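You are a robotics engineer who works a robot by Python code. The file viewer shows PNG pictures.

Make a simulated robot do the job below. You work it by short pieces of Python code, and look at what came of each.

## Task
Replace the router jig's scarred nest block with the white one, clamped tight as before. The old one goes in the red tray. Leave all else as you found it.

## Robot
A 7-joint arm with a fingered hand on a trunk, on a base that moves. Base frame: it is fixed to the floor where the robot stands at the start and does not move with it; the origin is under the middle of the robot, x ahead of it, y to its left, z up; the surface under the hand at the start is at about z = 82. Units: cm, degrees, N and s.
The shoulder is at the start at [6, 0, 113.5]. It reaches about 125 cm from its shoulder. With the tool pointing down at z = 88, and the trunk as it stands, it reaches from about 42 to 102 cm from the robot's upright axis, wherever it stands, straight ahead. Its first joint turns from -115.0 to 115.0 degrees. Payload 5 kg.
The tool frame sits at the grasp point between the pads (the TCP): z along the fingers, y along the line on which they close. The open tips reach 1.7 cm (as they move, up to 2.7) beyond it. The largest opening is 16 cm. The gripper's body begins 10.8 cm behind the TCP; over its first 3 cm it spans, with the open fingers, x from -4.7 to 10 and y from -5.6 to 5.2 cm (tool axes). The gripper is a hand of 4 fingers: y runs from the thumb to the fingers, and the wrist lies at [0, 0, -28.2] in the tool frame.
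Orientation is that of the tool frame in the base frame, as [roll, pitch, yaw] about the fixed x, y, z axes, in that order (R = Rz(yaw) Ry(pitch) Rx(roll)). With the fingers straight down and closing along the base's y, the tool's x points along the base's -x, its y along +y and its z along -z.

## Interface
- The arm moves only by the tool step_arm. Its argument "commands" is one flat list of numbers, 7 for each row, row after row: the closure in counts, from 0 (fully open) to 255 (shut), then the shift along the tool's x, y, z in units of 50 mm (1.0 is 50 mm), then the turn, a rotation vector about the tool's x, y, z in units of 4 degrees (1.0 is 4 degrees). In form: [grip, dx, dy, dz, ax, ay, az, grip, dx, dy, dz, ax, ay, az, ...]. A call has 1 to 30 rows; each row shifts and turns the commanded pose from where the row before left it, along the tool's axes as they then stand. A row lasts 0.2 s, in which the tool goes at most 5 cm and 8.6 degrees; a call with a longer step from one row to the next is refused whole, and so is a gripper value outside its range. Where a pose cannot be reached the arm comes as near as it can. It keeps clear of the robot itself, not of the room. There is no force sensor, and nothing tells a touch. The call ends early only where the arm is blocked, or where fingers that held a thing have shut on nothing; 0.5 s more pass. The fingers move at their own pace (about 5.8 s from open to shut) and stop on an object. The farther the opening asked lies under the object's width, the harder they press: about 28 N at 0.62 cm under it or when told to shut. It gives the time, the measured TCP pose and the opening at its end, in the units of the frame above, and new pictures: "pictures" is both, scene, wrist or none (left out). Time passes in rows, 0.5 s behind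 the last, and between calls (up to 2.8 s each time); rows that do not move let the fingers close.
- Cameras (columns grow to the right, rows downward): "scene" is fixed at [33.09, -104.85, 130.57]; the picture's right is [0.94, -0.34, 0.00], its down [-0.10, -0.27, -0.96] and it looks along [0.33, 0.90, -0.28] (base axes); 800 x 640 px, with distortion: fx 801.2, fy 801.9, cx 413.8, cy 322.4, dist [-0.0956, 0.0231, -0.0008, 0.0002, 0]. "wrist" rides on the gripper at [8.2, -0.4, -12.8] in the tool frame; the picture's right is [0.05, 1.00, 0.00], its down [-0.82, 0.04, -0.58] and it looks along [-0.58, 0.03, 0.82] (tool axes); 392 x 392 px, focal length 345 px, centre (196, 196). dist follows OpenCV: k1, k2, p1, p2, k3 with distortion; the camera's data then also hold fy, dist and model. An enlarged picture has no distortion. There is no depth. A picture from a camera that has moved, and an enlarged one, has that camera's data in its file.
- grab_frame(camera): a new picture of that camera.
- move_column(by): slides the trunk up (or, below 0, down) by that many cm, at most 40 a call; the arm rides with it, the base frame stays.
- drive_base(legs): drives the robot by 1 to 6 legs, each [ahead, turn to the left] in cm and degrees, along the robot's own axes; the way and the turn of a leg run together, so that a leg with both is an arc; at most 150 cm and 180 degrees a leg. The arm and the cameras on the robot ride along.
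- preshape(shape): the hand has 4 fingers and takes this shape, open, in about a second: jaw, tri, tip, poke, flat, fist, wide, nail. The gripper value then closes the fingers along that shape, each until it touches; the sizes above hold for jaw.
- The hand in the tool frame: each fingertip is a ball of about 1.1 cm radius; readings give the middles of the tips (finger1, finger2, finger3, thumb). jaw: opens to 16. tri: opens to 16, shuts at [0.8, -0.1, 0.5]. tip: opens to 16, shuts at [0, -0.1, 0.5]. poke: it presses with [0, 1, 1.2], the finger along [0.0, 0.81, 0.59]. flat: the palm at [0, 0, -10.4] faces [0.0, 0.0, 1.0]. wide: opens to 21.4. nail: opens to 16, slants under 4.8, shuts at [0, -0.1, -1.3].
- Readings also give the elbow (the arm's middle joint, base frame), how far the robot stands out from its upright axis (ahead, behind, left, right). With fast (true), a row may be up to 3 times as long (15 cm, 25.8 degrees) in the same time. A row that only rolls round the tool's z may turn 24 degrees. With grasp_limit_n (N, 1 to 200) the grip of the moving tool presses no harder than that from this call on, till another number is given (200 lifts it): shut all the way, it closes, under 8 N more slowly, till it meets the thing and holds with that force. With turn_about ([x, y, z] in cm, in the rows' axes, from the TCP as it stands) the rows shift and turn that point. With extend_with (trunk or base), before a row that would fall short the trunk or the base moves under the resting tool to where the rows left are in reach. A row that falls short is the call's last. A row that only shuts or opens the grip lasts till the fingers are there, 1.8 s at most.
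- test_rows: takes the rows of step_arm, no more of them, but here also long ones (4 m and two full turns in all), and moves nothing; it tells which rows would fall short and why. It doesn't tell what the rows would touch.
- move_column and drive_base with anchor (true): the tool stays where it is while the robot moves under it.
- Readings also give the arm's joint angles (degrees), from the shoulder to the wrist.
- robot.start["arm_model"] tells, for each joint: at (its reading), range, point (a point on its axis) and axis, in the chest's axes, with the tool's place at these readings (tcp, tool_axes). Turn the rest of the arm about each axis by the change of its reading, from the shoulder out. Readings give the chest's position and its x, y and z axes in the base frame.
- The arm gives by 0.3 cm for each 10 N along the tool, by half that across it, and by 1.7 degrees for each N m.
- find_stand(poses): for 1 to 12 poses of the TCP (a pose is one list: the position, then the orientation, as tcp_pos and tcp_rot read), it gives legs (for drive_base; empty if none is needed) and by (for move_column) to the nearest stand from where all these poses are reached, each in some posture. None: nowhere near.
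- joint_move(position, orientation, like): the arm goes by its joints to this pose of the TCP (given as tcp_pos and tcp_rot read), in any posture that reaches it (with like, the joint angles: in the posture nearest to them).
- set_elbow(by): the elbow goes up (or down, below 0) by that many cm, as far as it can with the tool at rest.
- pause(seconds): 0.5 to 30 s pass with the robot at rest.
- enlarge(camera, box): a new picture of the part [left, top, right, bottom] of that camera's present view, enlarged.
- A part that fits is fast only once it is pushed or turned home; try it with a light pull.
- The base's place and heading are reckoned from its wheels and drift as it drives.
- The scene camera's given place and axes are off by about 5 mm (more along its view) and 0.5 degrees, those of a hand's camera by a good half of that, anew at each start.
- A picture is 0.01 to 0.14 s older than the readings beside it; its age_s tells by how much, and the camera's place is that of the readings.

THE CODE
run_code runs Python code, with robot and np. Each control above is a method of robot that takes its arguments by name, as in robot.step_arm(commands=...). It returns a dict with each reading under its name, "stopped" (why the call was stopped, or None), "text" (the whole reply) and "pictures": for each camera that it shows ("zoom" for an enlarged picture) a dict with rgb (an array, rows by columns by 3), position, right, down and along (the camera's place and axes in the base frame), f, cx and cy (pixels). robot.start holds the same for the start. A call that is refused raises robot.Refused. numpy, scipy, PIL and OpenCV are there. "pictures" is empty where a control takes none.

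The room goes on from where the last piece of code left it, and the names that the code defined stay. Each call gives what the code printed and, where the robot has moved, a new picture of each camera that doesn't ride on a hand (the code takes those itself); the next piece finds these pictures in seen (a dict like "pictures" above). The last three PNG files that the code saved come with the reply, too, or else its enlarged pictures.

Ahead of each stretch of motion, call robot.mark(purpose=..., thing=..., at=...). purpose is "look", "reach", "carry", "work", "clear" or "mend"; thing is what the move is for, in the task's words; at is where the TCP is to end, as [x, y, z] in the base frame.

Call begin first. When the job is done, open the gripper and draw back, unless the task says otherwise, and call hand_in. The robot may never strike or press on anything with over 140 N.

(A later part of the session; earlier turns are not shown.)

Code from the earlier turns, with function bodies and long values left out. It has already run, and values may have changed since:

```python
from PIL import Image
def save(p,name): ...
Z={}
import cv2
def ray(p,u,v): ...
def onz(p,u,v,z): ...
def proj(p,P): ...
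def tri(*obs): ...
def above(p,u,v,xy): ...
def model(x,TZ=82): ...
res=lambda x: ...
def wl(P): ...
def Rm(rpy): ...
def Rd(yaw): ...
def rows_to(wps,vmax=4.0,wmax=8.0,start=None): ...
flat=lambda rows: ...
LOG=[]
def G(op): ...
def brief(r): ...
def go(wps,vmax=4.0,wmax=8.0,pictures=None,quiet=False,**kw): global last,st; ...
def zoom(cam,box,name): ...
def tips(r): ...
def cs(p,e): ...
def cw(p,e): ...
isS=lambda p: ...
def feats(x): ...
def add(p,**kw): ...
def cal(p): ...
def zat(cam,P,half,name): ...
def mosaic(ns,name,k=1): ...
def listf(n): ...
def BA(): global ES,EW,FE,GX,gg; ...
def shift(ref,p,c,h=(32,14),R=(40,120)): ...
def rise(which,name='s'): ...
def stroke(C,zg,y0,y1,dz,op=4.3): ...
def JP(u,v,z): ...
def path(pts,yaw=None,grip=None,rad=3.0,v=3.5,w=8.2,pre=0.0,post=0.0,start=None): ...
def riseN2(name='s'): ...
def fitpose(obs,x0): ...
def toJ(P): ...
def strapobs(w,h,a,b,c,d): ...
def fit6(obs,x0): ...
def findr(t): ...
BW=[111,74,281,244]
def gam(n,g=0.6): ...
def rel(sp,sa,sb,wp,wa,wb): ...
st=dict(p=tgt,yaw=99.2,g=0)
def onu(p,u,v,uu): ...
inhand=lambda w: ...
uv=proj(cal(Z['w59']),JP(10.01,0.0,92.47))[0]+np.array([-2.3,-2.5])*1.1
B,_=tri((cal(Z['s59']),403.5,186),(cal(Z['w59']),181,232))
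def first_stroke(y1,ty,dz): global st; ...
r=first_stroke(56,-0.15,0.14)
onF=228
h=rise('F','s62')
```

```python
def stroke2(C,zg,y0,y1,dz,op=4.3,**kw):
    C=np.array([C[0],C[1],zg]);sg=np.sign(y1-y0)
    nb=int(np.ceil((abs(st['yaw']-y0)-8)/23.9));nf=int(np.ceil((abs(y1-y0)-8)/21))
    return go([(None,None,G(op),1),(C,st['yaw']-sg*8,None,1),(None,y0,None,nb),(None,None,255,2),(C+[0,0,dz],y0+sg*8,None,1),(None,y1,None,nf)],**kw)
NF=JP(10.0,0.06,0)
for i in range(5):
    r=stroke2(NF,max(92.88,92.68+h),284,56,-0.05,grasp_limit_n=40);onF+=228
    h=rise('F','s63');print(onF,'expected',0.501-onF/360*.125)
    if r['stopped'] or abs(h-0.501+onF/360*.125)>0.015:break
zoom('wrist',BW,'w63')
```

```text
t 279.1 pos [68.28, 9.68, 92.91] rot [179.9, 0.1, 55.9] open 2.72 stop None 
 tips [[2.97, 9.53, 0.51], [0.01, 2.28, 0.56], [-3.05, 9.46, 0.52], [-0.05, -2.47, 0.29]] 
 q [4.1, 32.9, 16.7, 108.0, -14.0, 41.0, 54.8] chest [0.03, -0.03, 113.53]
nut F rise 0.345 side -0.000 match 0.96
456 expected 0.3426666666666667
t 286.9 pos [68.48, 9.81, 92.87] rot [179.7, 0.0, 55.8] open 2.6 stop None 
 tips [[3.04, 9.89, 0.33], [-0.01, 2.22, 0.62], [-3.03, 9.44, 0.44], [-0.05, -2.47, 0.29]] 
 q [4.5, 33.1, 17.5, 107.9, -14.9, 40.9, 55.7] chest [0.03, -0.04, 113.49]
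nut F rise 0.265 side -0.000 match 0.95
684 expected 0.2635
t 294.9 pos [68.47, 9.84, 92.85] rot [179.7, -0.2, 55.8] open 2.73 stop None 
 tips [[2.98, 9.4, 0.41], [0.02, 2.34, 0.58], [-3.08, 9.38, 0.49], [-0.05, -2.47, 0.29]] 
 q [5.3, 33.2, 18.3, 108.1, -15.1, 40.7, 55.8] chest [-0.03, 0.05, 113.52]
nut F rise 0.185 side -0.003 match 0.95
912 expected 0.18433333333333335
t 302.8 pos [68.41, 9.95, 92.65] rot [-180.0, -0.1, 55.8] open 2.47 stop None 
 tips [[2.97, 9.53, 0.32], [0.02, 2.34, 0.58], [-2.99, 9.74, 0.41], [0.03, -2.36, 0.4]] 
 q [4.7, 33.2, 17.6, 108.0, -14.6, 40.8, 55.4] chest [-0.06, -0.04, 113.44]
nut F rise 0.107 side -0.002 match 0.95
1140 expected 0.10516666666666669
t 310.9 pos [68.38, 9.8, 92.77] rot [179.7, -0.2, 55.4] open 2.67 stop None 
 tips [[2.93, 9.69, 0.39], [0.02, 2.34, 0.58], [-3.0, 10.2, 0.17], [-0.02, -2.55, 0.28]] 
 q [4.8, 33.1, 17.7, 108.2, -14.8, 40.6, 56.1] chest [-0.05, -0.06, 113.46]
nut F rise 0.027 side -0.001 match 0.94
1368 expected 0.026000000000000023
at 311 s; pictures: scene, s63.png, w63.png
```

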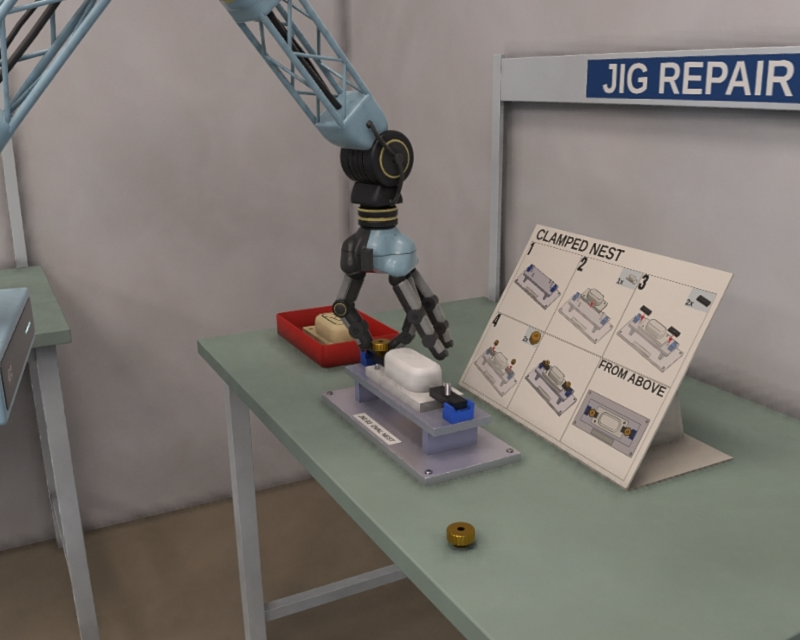

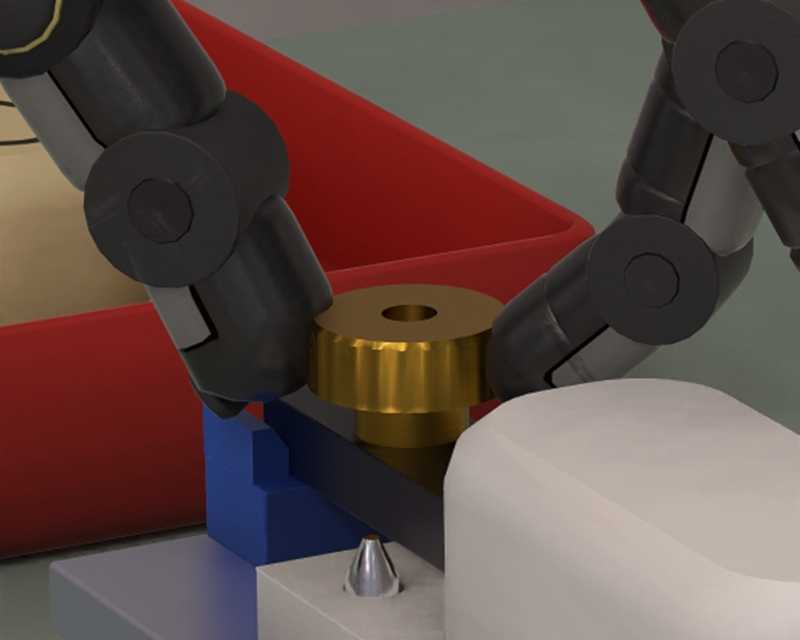

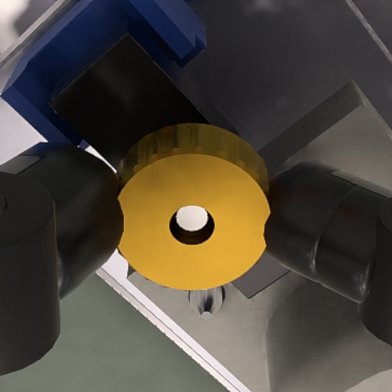

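```python
C=np.r_[NF[:2],92.85]
r=go([(None,None,G(4.0),1),(C+[0,0,0.3],64,None,1),(None,160,None,4),(C,168,None,1),(None,None,255,2),(None,108,None,4)])
zoom('wrist',BW,'w64');rise('F','s64')
r=go([(None,78,None,6)])
zoom('wrist',BW,'w65');mosaic(['w64','w65'],'m',2);rise('F','s65')
```

```text
t 316.1 pos [68.41, 10.02, 92.77] rot [179.9, -0.2, 107.9] open 2.82 stop None 
 tips [[2.94, 9.5, 0.54], [-0.03, 2.19, 0.66], [-3.02, 10.4, 0.08], [-0.04, -2.6, 0.23]] 
 q [14.9, 35.9, 31.1, 107.9, -25.9, 43.1, 12.8] chest [-0.1, 0.03, 113.58]
nut F rise 0.005 side -0.001 match 0.96
t 317.7 pos [68.41, 10.01, 92.78] rot [179.6, 0.0, 78.1] open 2.75 stop None 
 tips [[3.04, 9.33, 0.52], [-0.03, 2.31, 0.6], [-3.04, 9.52, 0.5], [0.05, -2.48, 0.3]] 
 q [9.6, 34.1, 24.0, 108.1, -20.2, 41.6, 38.1] chest [-0.0, -0.03, 113.36]
nut F rise -0.004 side -0.002 match 0.95
at 318 s; pictures: scene, w65.png, m.png, s65.png
```

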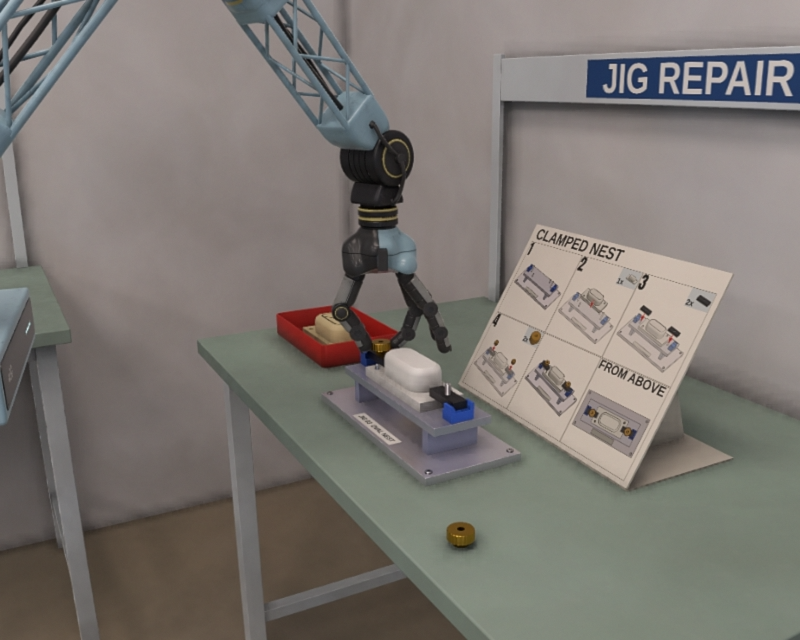

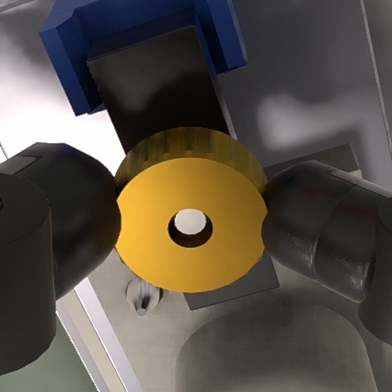

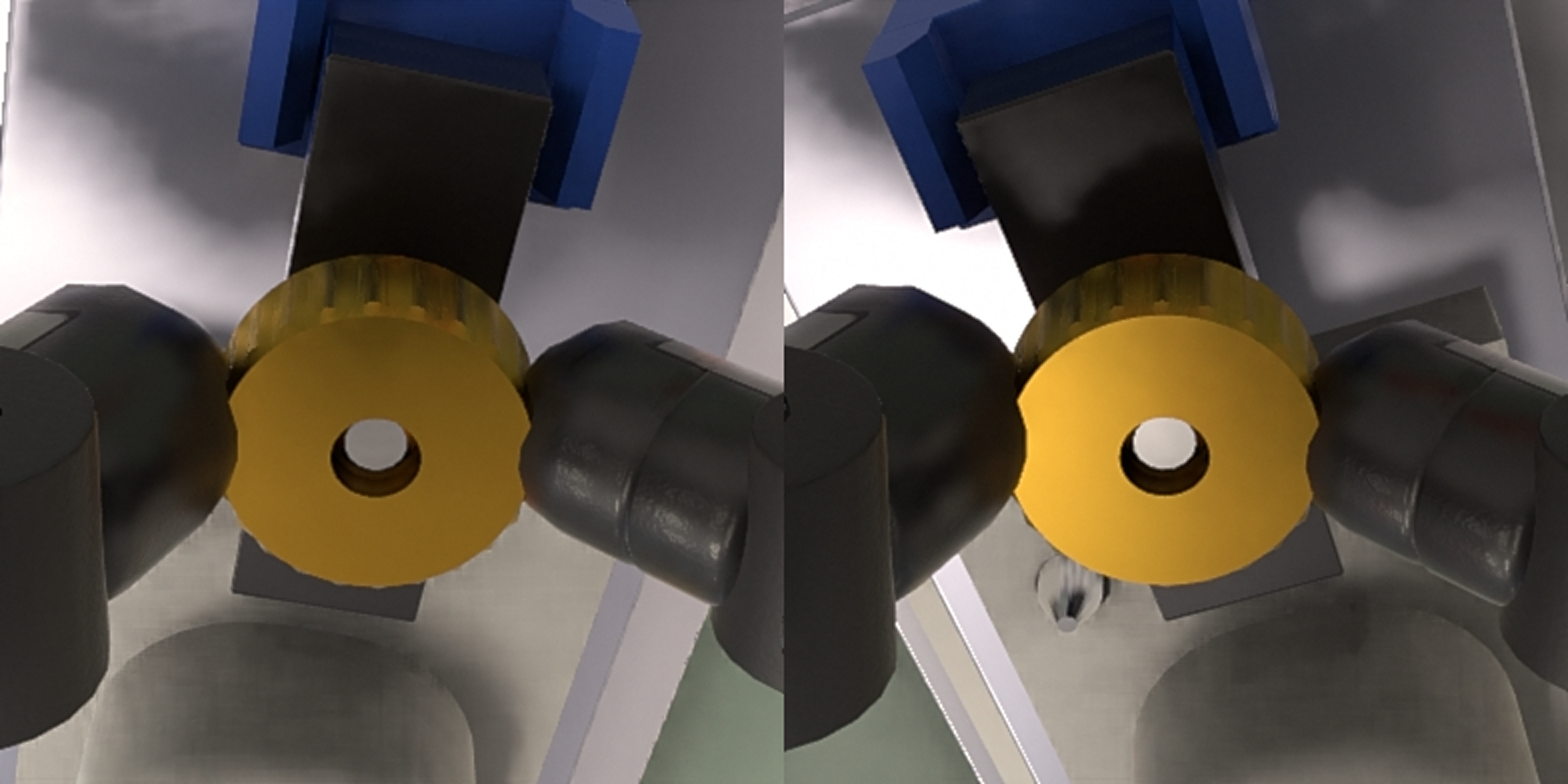

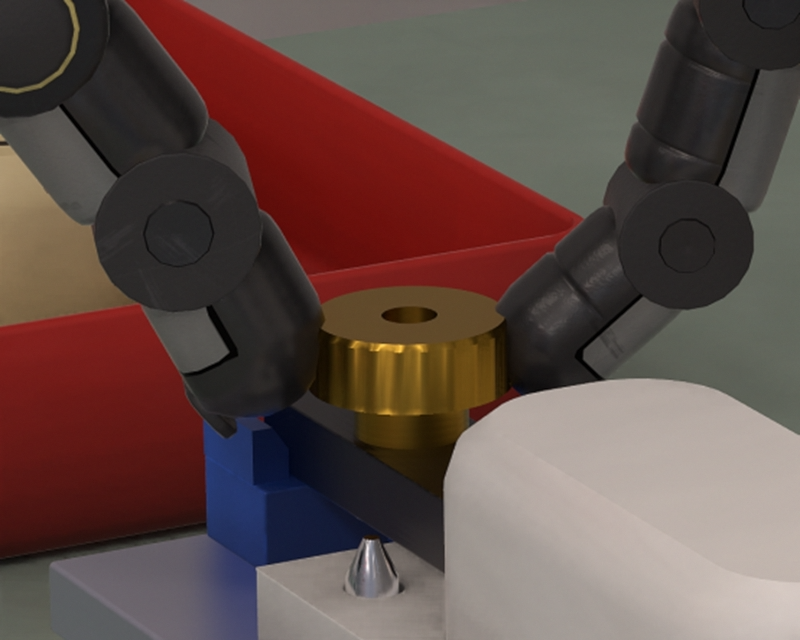

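```python
BK=[150,120,240,210]
zoom('wrist',BK,'k0')
r=go([(None,67,None,3)]);zoom('wrist',BK,'k1');rise('F','s66')
Image.fromarray(np.hstack([gam(n) for n in('k0','k1')])).save('m.png')
Image.fromarray(np.hstack([cv2.resize(Z[n]['rgb'][270:460,300:520],None,fx=1.8,fy=1.8,interpolation=cv2.INTER_CUBIC) for n in('s4','s64','s65','s66')])).save('m2.png')
```

```text
t 318.5 pos [68.43, 10.02, 92.78] rot [179.5, -0.3, 67.3] open 2.75 stop None 
 tips [[3.04, 9.33, 0.52], [-0.03, 2.31, 0.6], [-3.04, 9.52, 0.5], [0.05, -2.48, 0.3]] 
 q [7.5, 33.5, 21.2, 108.2, -17.8, 40.9, 46.7] chest [-0.01, -0.02, 113.36]
nut F rise -0.007 side -0.001 match 0.94
at 319 s; pictures: scene, s66.png, m.png, m2.png
```

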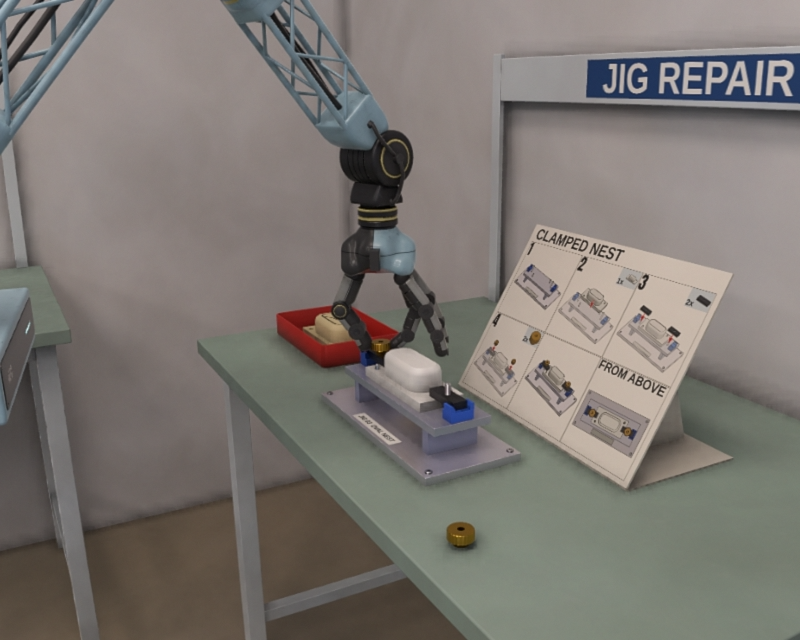

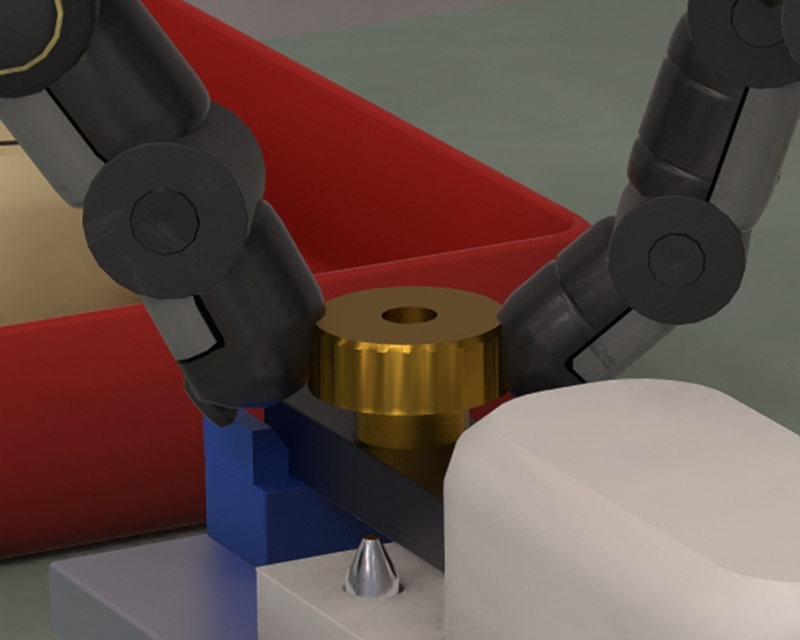

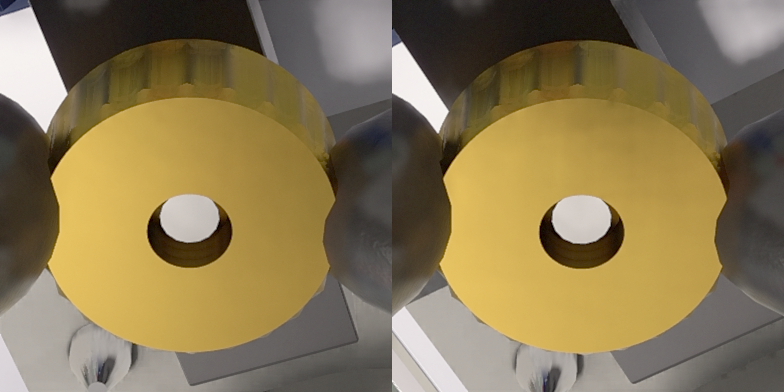

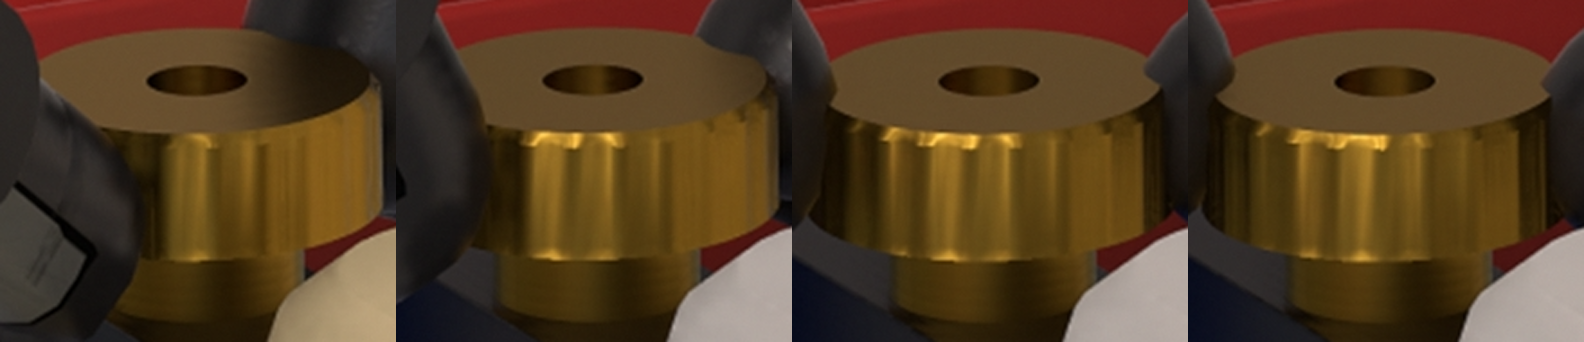

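```python
r=go([(None,56,None,3)]);zoom('wrist',BK,'k2');rise('F','s67')
Image.fromarray(np.hstack([gam(n) for n in('k0','k1','k2')])).save('m.png')
Image.fromarray(np.hstack([cv2.resize(Z[n]['rgb'][270:480,300:520],None,fx=1.8,fy=1.8,interpolation=cv2.INTER_CUBIC) for n in('s6','s65','s66','s67')])).save('m2.png')
```

```text
t 319.5 pos [68.46, 10.02, 92.78] rot [179.7, -0.3, 55.8] open 2.75 stop None 
 tips [[3.04, 9.33, 0.52], [-0.03, 2.31, 0.6], [-3.04, 9.52, 0.5], [0.05, -2.48, 0.3]] 
 q [5.1, 33.1, 18.2, 108.1, -15.1, 40.7, 55.8] chest [-0.0, -0.01, 113.36]
nut F rise -0.011 side -0.002 match 0.94
at 319 s; pictures: scene, s67.png, m.png, m2.png
```

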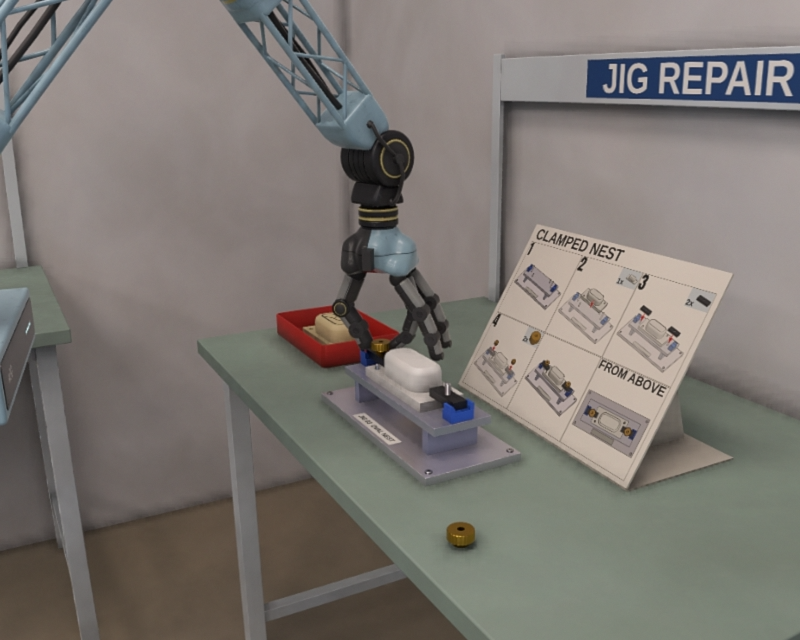

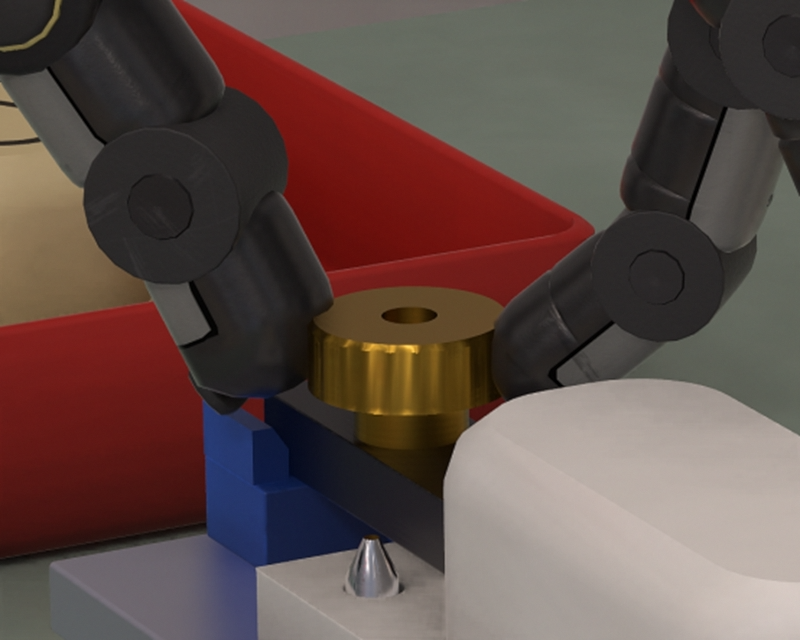

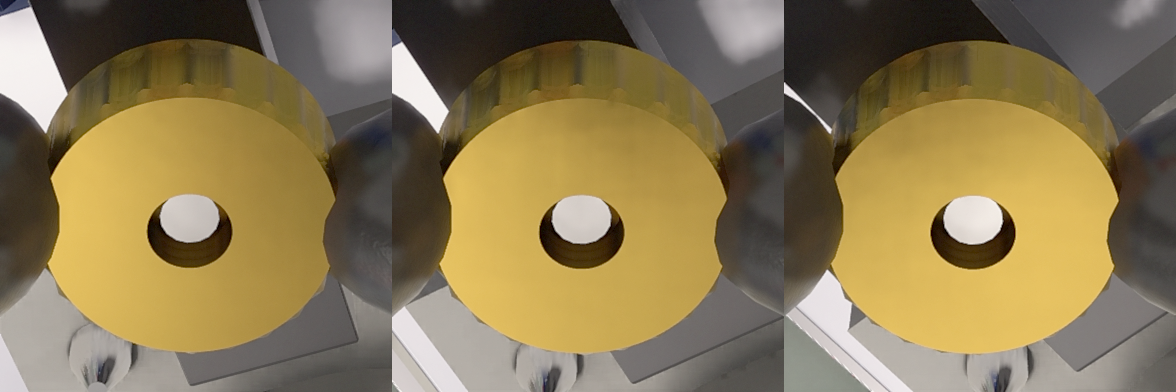

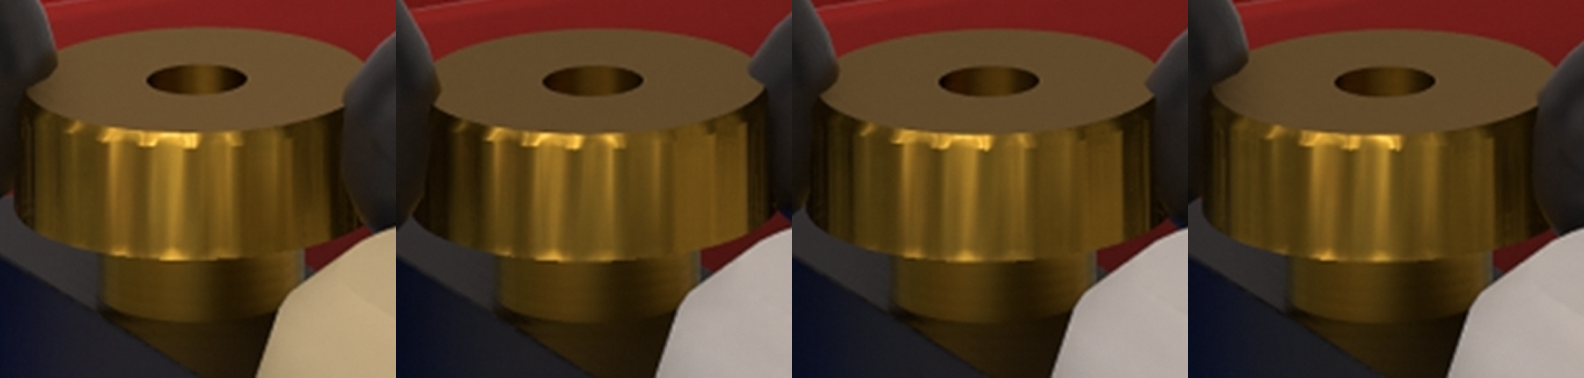

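```python
r=go([(None,None,G(4.0),1),(None,150,None,4),(None,None,255,2)]);zoom('wrist',BK,'k0')
r=go([(None,125,None,4)]);zoom('wrist',BK,'k1');rise('F','s68')
Image.fromarray(np.hstack([gam(n) for n in('k0','k1')])).save('m.png')
```

```text
t 323.4 pos [68.31, 10.03, 92.78] rot [-179.9, 0.3, 150.0] open 2.75 stop None 
 tips [[3.04, 10.58, -0.05], [-0.04, 2.2, 0.6], [-2.97, 10.68, -0.07], [-0.05, -2.6, 0.32]] 
 q [21.6, 38.8, 40.7, 108.0, -34.9, 46.1, -22.0] chest [0.15, -0.02, 113.48]
t 324.7 pos [68.33, 10.05, 92.8] rot [179.8, 0.2, 125.4] open 2.75 stop None 
 tips [[3.03, 9.36, 0.42], [-0.04, 2.2, 0.6], [-2.99, 9.59, 0.52], [-0.05, -2.6, 0.32]] 
 q [18.1, 37.0, 35.6, 108.1, -30.1, 44.2, -1.3] chest [0.14, -0.01, 113.47]
nut F rise -0.017 side 0.001 match 0.99
at 325 s; pictures: scene, k1.png, s68.png, m.png
```

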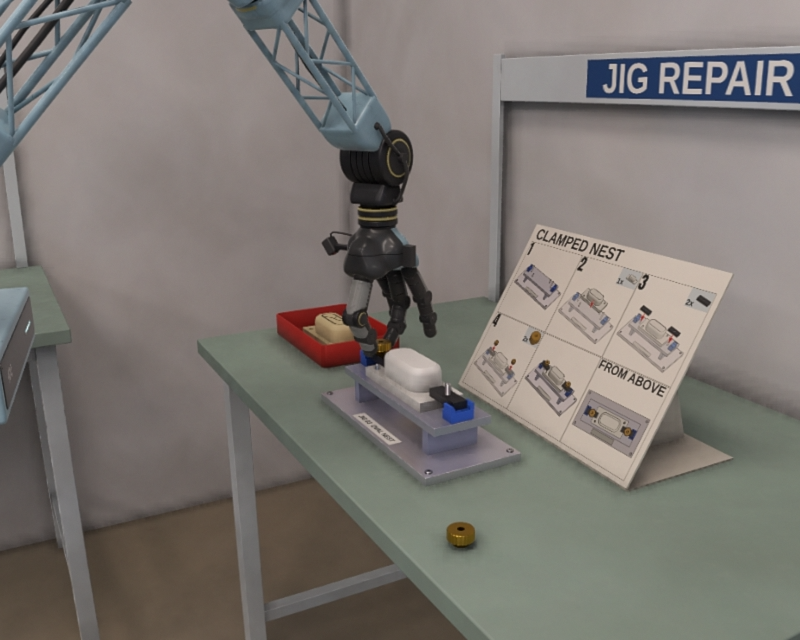

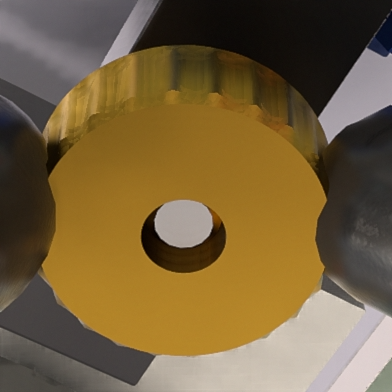

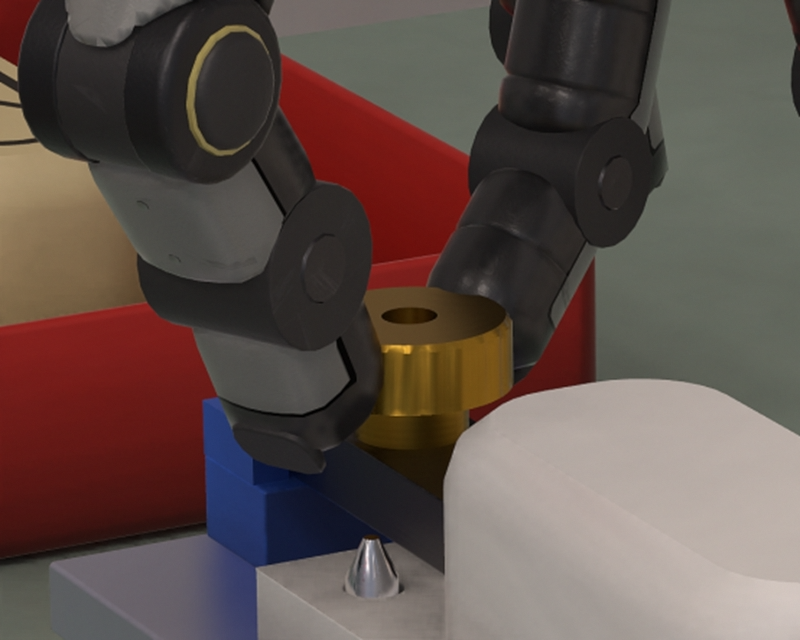

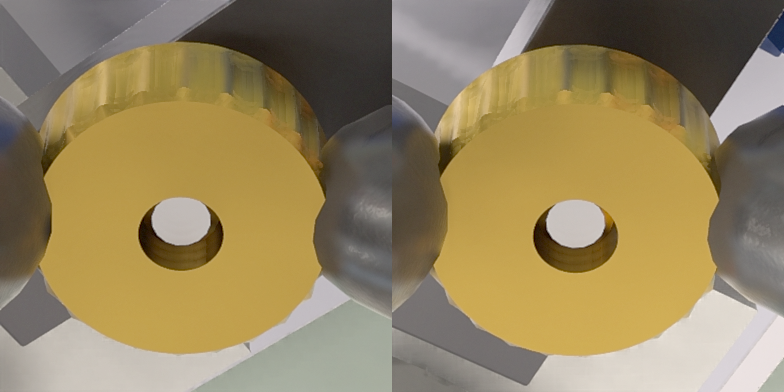

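```python
r=go([(None,113,None,3)]);zoom('wrist',BK,'k2');rise('F','s69')
Image.fromarray(np.hstack([gam(n) for n in('k0','k1','k2')])).save('m.png')
Image.fromarray(np.hstack([cv2.resize(Z[n]['rgb'][270:480,300:520],None,fx=2.5,fy=2.5,interpolation=cv2.INTER_CUBIC) for n in('s68','s69')])).save('m2.png')
```

```text
t 325.6 pos [68.32, 10.36, 92.79] rot [179.8, -0.1, 113.9] open 2.71 stop None 
 tips [[3.03, 9.36, 0.42], [-0.04, 2.2, 0.6], [-2.99, 9.59, 0.52], [0.0, -2.43, 0.29]] 
 q [15.8, 36.2, 32.6, 108.0, -27.4, 43.4, 8.3] chest [0.14, 0.03, 113.48]
nut F rise -0.018 side -0.002 match 0.97
at 326 s; pictures: scene, s69.png, m.png, m2.png
```

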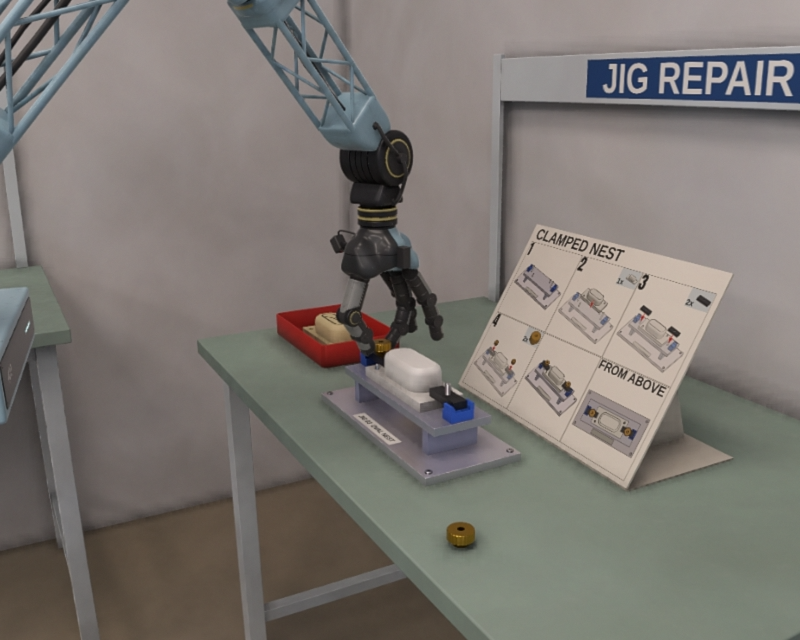

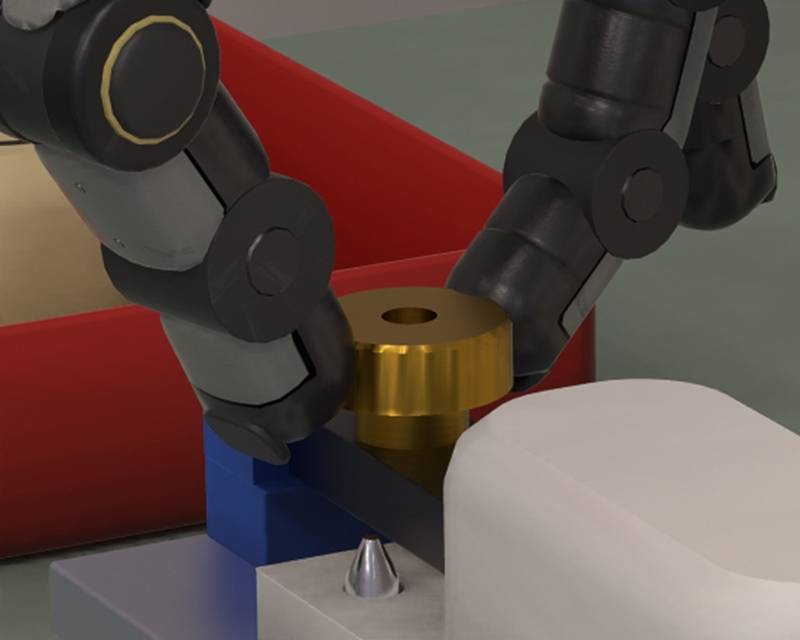

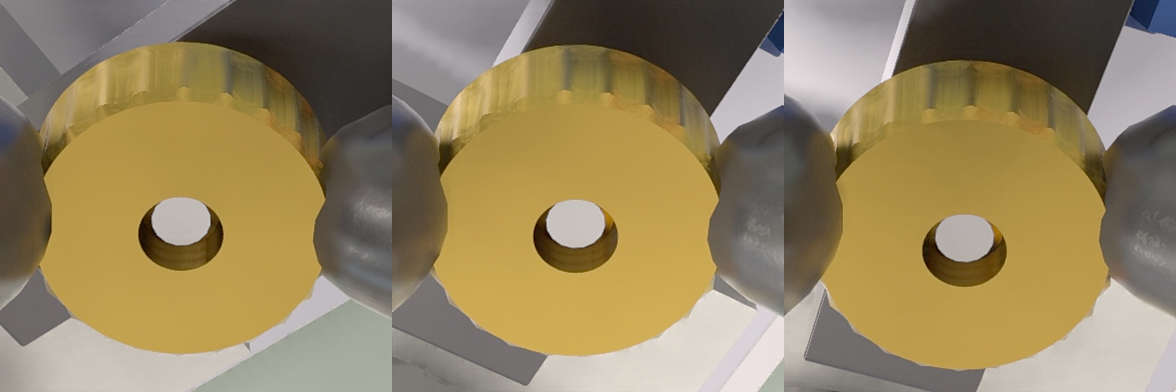

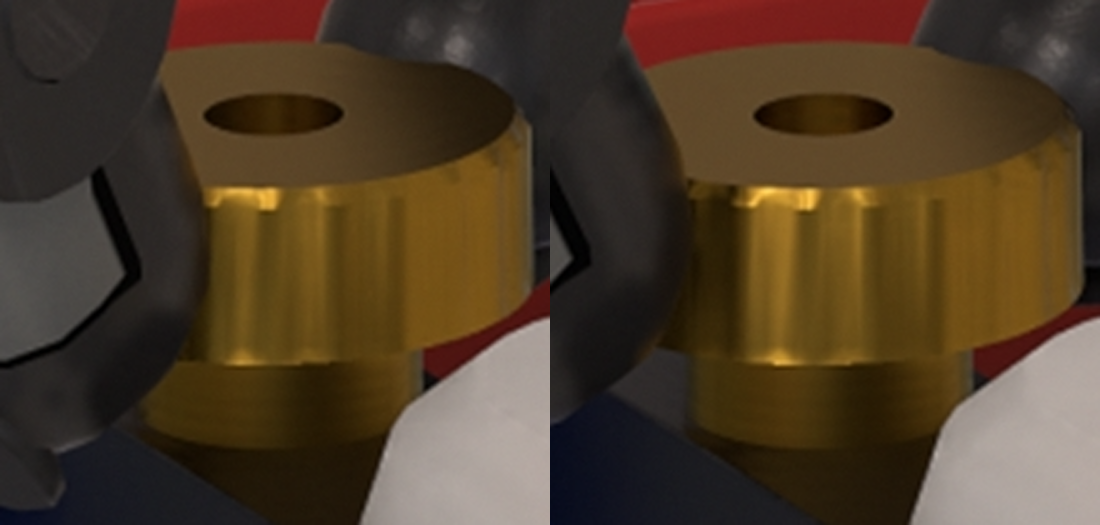

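```python
n1=toJ(onz(cal(Z['w21']),195,199,84.01));n2=toJ(onz(cal(Z['s21']),377.5,306,84.01));n3=toJ(onz(cal(Z['w20']),194.5,193,84.03));print(n1,n2,n3)
robot.mark(purpose='clear',thing='far thumb nut of the clamp',at=list(C+[0,0,3]))
r=go([(None,None,G(4.4),1),(C+[0,0,2.8],None,None,2)],quiet=True)
nn=(n1+n3)/2;PN=JP(nn[0],nn[1],83.92)
robot.mark(purpose='reach',thing='near thumb nut of the clamp',at=list(PN))
r=go(path([C+[0,0,5.2],PN+[0,0,13],PN+[0,0,2.6]],yaw=194,grip=G(4.5),rad=7))
rise('F','s70');zoom('wrist',BW,'w70');print(toJ(r['tcp_pos']),proj(cal(Z['w70']),JP(nn[0],nn[1],84.01)))
```

```text
[-30.51 -10.56  84.01] [-30.55 -10.77  84.01] [-30.56 -10.74  84.03]
t 332.0 pos [64.25, -31.86, 86.39] rot [179.8, 0.0, -165.7] open 4.65 stop None 
 tips [[2.96, 12.54, -1.6], [-0.02, 3.29, 0.61], [-3.01, 12.51, -1.55], [0.06, -3.54, 0.44]] 
 q [61.5, 50.0, 45.6, 103.3, -47.3, 47.9, -96.5] chest [0.15, -0.05, 113.49]
nut F rise -0.010 side 0.000 match 0.94
[-30.56 -10.73  86.39] [[194.26 172.36]]
at 332 s; pictures: scene, s70.png, w70.png
```

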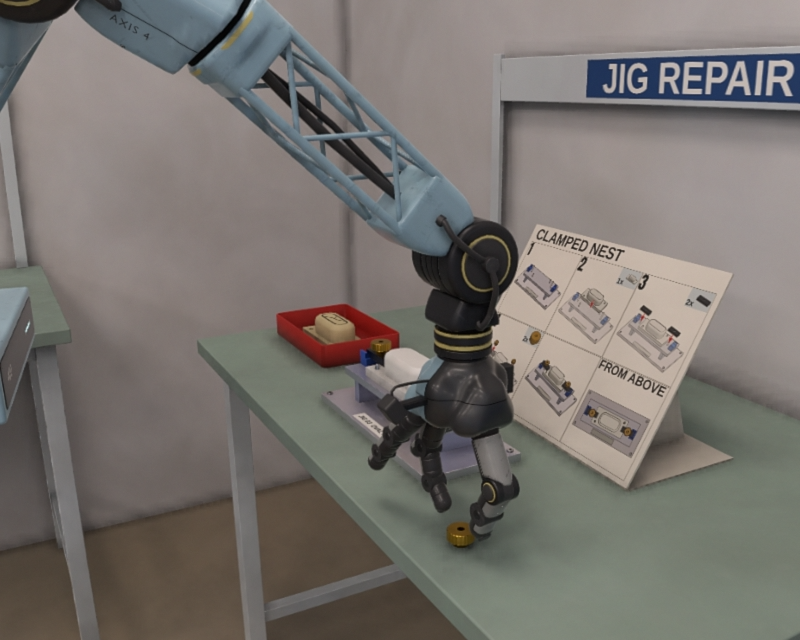

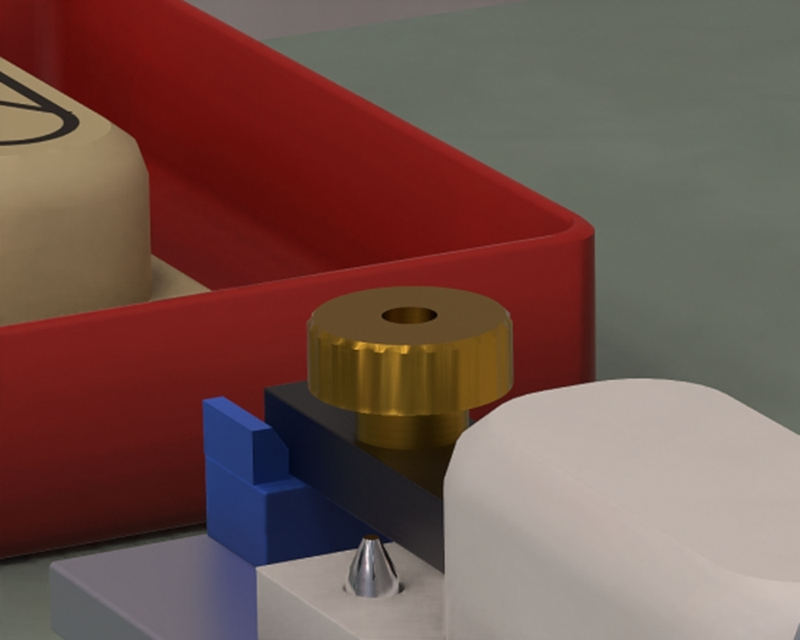

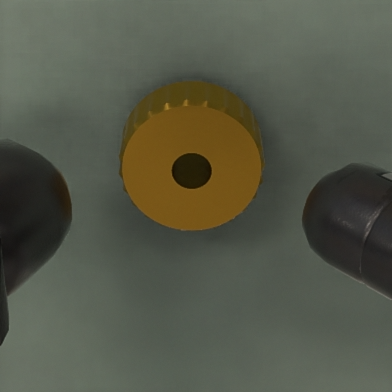

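```python
Image.fromarray(np.hstack([cv2.resize(Z[n]['rgb'][270:480,300:520],None,fx=2.5,fy=2.5,interpolation=cv2.INTER_CUBIC) for n in('s69','s70')])).save('m1.png')
PN=JP(nn[0]-0.06,nn[1]+0.03,83.95)
r=go([(PN,None,None,3),(None,None,255,2)],grasp_limit_n=20)
Z['w71']=robot.enlarge(camera='wrist',box=BW)['pictures']['zoom']
if not r['stopped'] and 2.4<r['opening']<3.4:
    robot.mark(purpose='carry',thing='near thumb nut of the clamp',at=[71.54,-9.86,93.1])
    r=go(path([PN+[0,0,13],JP(-10.0,0.05,97.2),JP(-10.0,0.05,94.7)],yaw=138,rad=6,v=3.0,pre=1.0,post=0.8))
    zoom('wrist',BW,'w72');print(toJ(r['tcp_pos']));listf('w72')
    Image.fromarray(np.hstack([cv2.resize(Z[n]['rgb'][270:480,300:520],None,fx=2.5,fy=2.5,interpolation=cv2.INTER_CUBIC) for n in('s69','s70')])).save('m1.png')
    Image.fromarray(cv2.resize(np.hstack([gam('w71'),gam('w72')]),None,fx=2,fy=2,interpolation=cv2.INTER_CUBIC)).save('m2.png');zoom('scene',[410,345,490,409],'s72')
```

```text
t 334.7 pos [64.4, -31.93, 83.88] rot [179.9, 0.1, -165.8] open 2.72 stop None 
 tips [[2.93, 10.78, -0.26], [0.03, 2.06, 0.63], [-2.96, 10.89, -0.17], [0.05, -2.74, 0.23]] 
 q [60.3, 51.7, 43.8, 103.1, -48.7, 46.1, -95.5] chest [0.14, -0.05, 113.48]
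t 338.6 pos [71.64, -9.77, 94.74] rot [179.7, -0.1, 138.2] open 2.72 stop None 
 tips [[2.94, 9.43, 0.5], [0.03, 2.06, 0.63], [-2.95, 10.05, 0.19], [0.05, -2.74, 0.23]] 
 q [36.5, 39.1, 38.1, 102.3, -30.6, 49.2, -32.3] chest [0.05, 0.03, 113.42]
[-9.94  0.11 94.74]
w72 {'w0FR': (6, 309), 'nutN': (186, 184), 'pinN': (356, 104), 'holeN': (351, 90), 'si1NL': (250, 9), 'so1NL': (66, 207), 'ho0NL': (44, 160), 'hi0NL': (95, 102), 'ho1NL': (36, 184), 'b0NR': (212, 286), 'b1NR': (213, 302), 'p1NR': (211, 289), 'p0NR': (210, 268), 'k0NR': (324, 144), 'k1NR': (331, 168), 'si1NR': (320, 76), 'si0NR': (314, 57), 'so1NR': (135, 257), 'ho0NR': (145, 235), 'hi0NR': (197, 183), 'ho1NR': (143, 261)}
at 339 s; pictures: scene, m1.png, m2.png, s72.png
```

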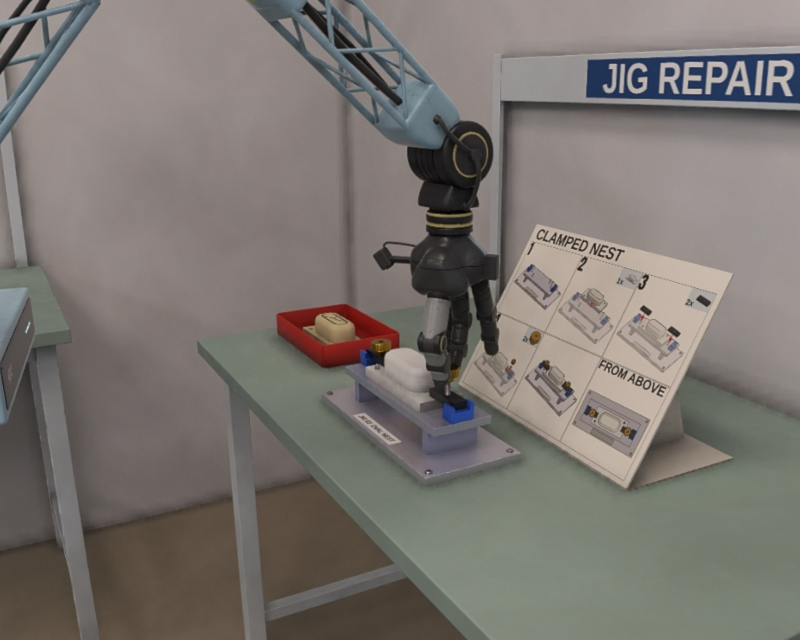

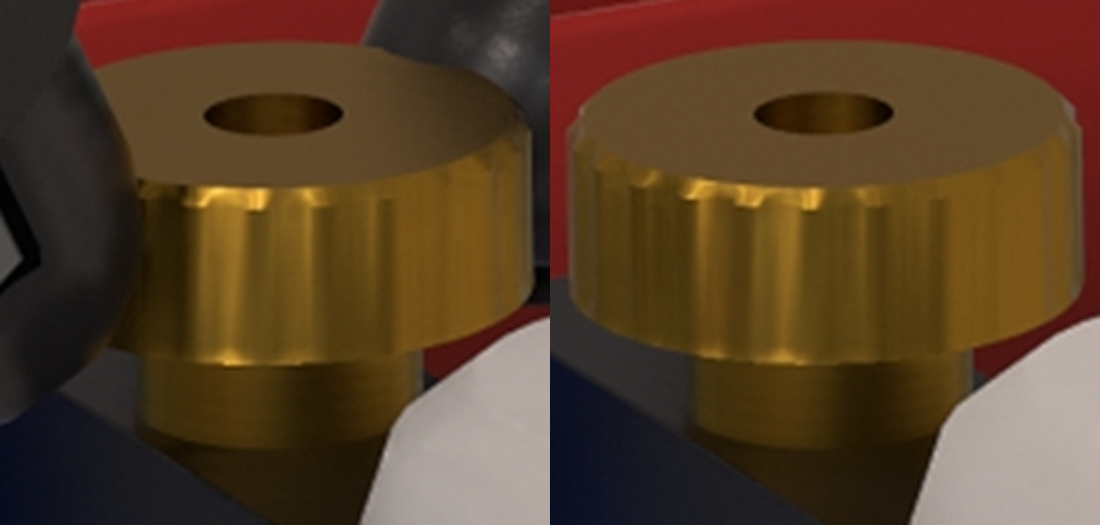

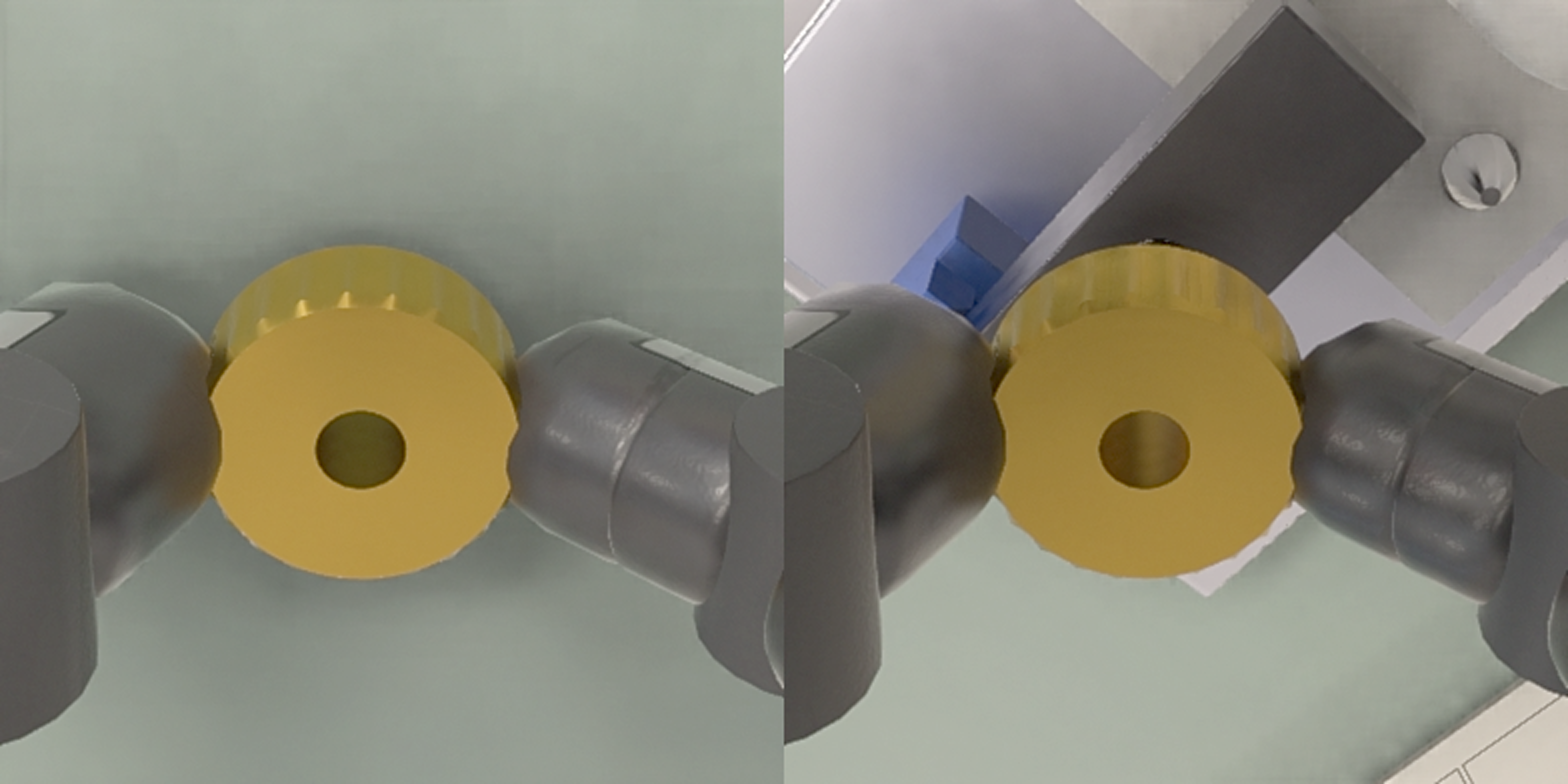

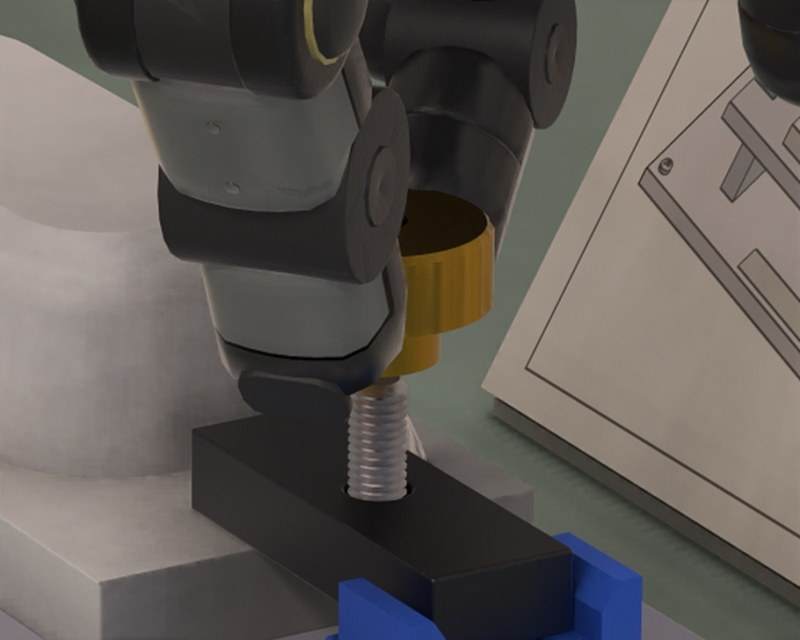

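```python
uv=proj(cal(Z['w72']),JP(-10.01,0.0,92.47))[0]+np.array([-2.5,-5])*1.1;print(uv)
d=rel(Z['s72'],(377.5,377.5),(376,221.5),Z['w72'],uv,(180.5,225))
B,_=tri((cal(Z['s72']),376,221.5),(cal(Z['w72']),180.5,225));print(Rm(r['tcp_rot']).inv().apply(B-r['tcp_pos']))
# cross-check with the view taken while this nut was on its stud
a,b=cal(Z['w18']),cal(Z['w72'])
D=[onz(b,*q,z)-onz(a,*p_,z) for p_,q,z in [((93,98),(92,97.5),88.3),((380,119),(353,98),90.49),((205,303),(211.5,298.5),88.3)]];print(D)
ax=onz(a,195,204.5,92.84)+np.mean(D,0);print(toJ(onz(b,180.5,225,B[2]))-toJ(ax))
```

```text
[183.57 172.47]
stud [-9.99 -0.06 92.45] [0.06, 0.06] part [-9.99 -0.11 94.68] [0.07, 0.07] diff [ 0.   -0.05  2.23]
[ 0.1  -0.2   0.06]
[array([-0.15,  0.16,  0.  ]), array([-0.23,  0.08,  0.  ]), array([0.13, 0.03, 0.  ])]
[ 0.08 -0.18  1.84]
at 339 s; pictures: none, as the robot has not moved
```

```python
r=go([(JP(-10.0,0.11,94.55),None,None,1),(JP(-10.0,0.11,93.85),None,None,3)])
h=riseN2('s73');zoom('wrist',BW,'w73')
if abs(h-1.08)<0.15:
    r=go([(JP(-10.0,0.11,93.2),141,None,3)])
    h=riseN2('s74');zoom('wrist',BW,'w74');print(toJ(r['tcp_pos']))
```

```text
t 339.6 pos [71.8, -9.76, 94.06] rot [179.7, -0.1, 138.2] open 2.72 stop None 
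 tips [[2.94, 9.43, 0.5], [0.03, 2.06, 0.63], [-2.95, 10.05, 0.19], [0.05, -2.74, 0.23]] 
 q [36.1, 39.7, 37.7, 102.4, -30.9, 48.5, -32.0] chest [0.05, 0.0, 113.41]
rise 1.177 du 1.0 q 0.88
t 340.6 pos [71.67, -9.67, 93.19] rot [179.8, 0.2, 141.0] open 2.74 stop None 
 tips [[2.94, 9.43, 0.5], [0.03, 2.06, 0.63], [-2.95, 10.05, 0.19], [0.05, -2.74, 0.23]] 
 q [36.1, 40.2, 37.8, 102.7, -32.0, 48.1, -33.9] chest [0.06, 0.0, 113.41]
rise 0.508 du 0.7 q 0.94
[-9.84  0.16 93.19]
at 341 s; pictures: scene, w73.png, s74.png, w74.png
```

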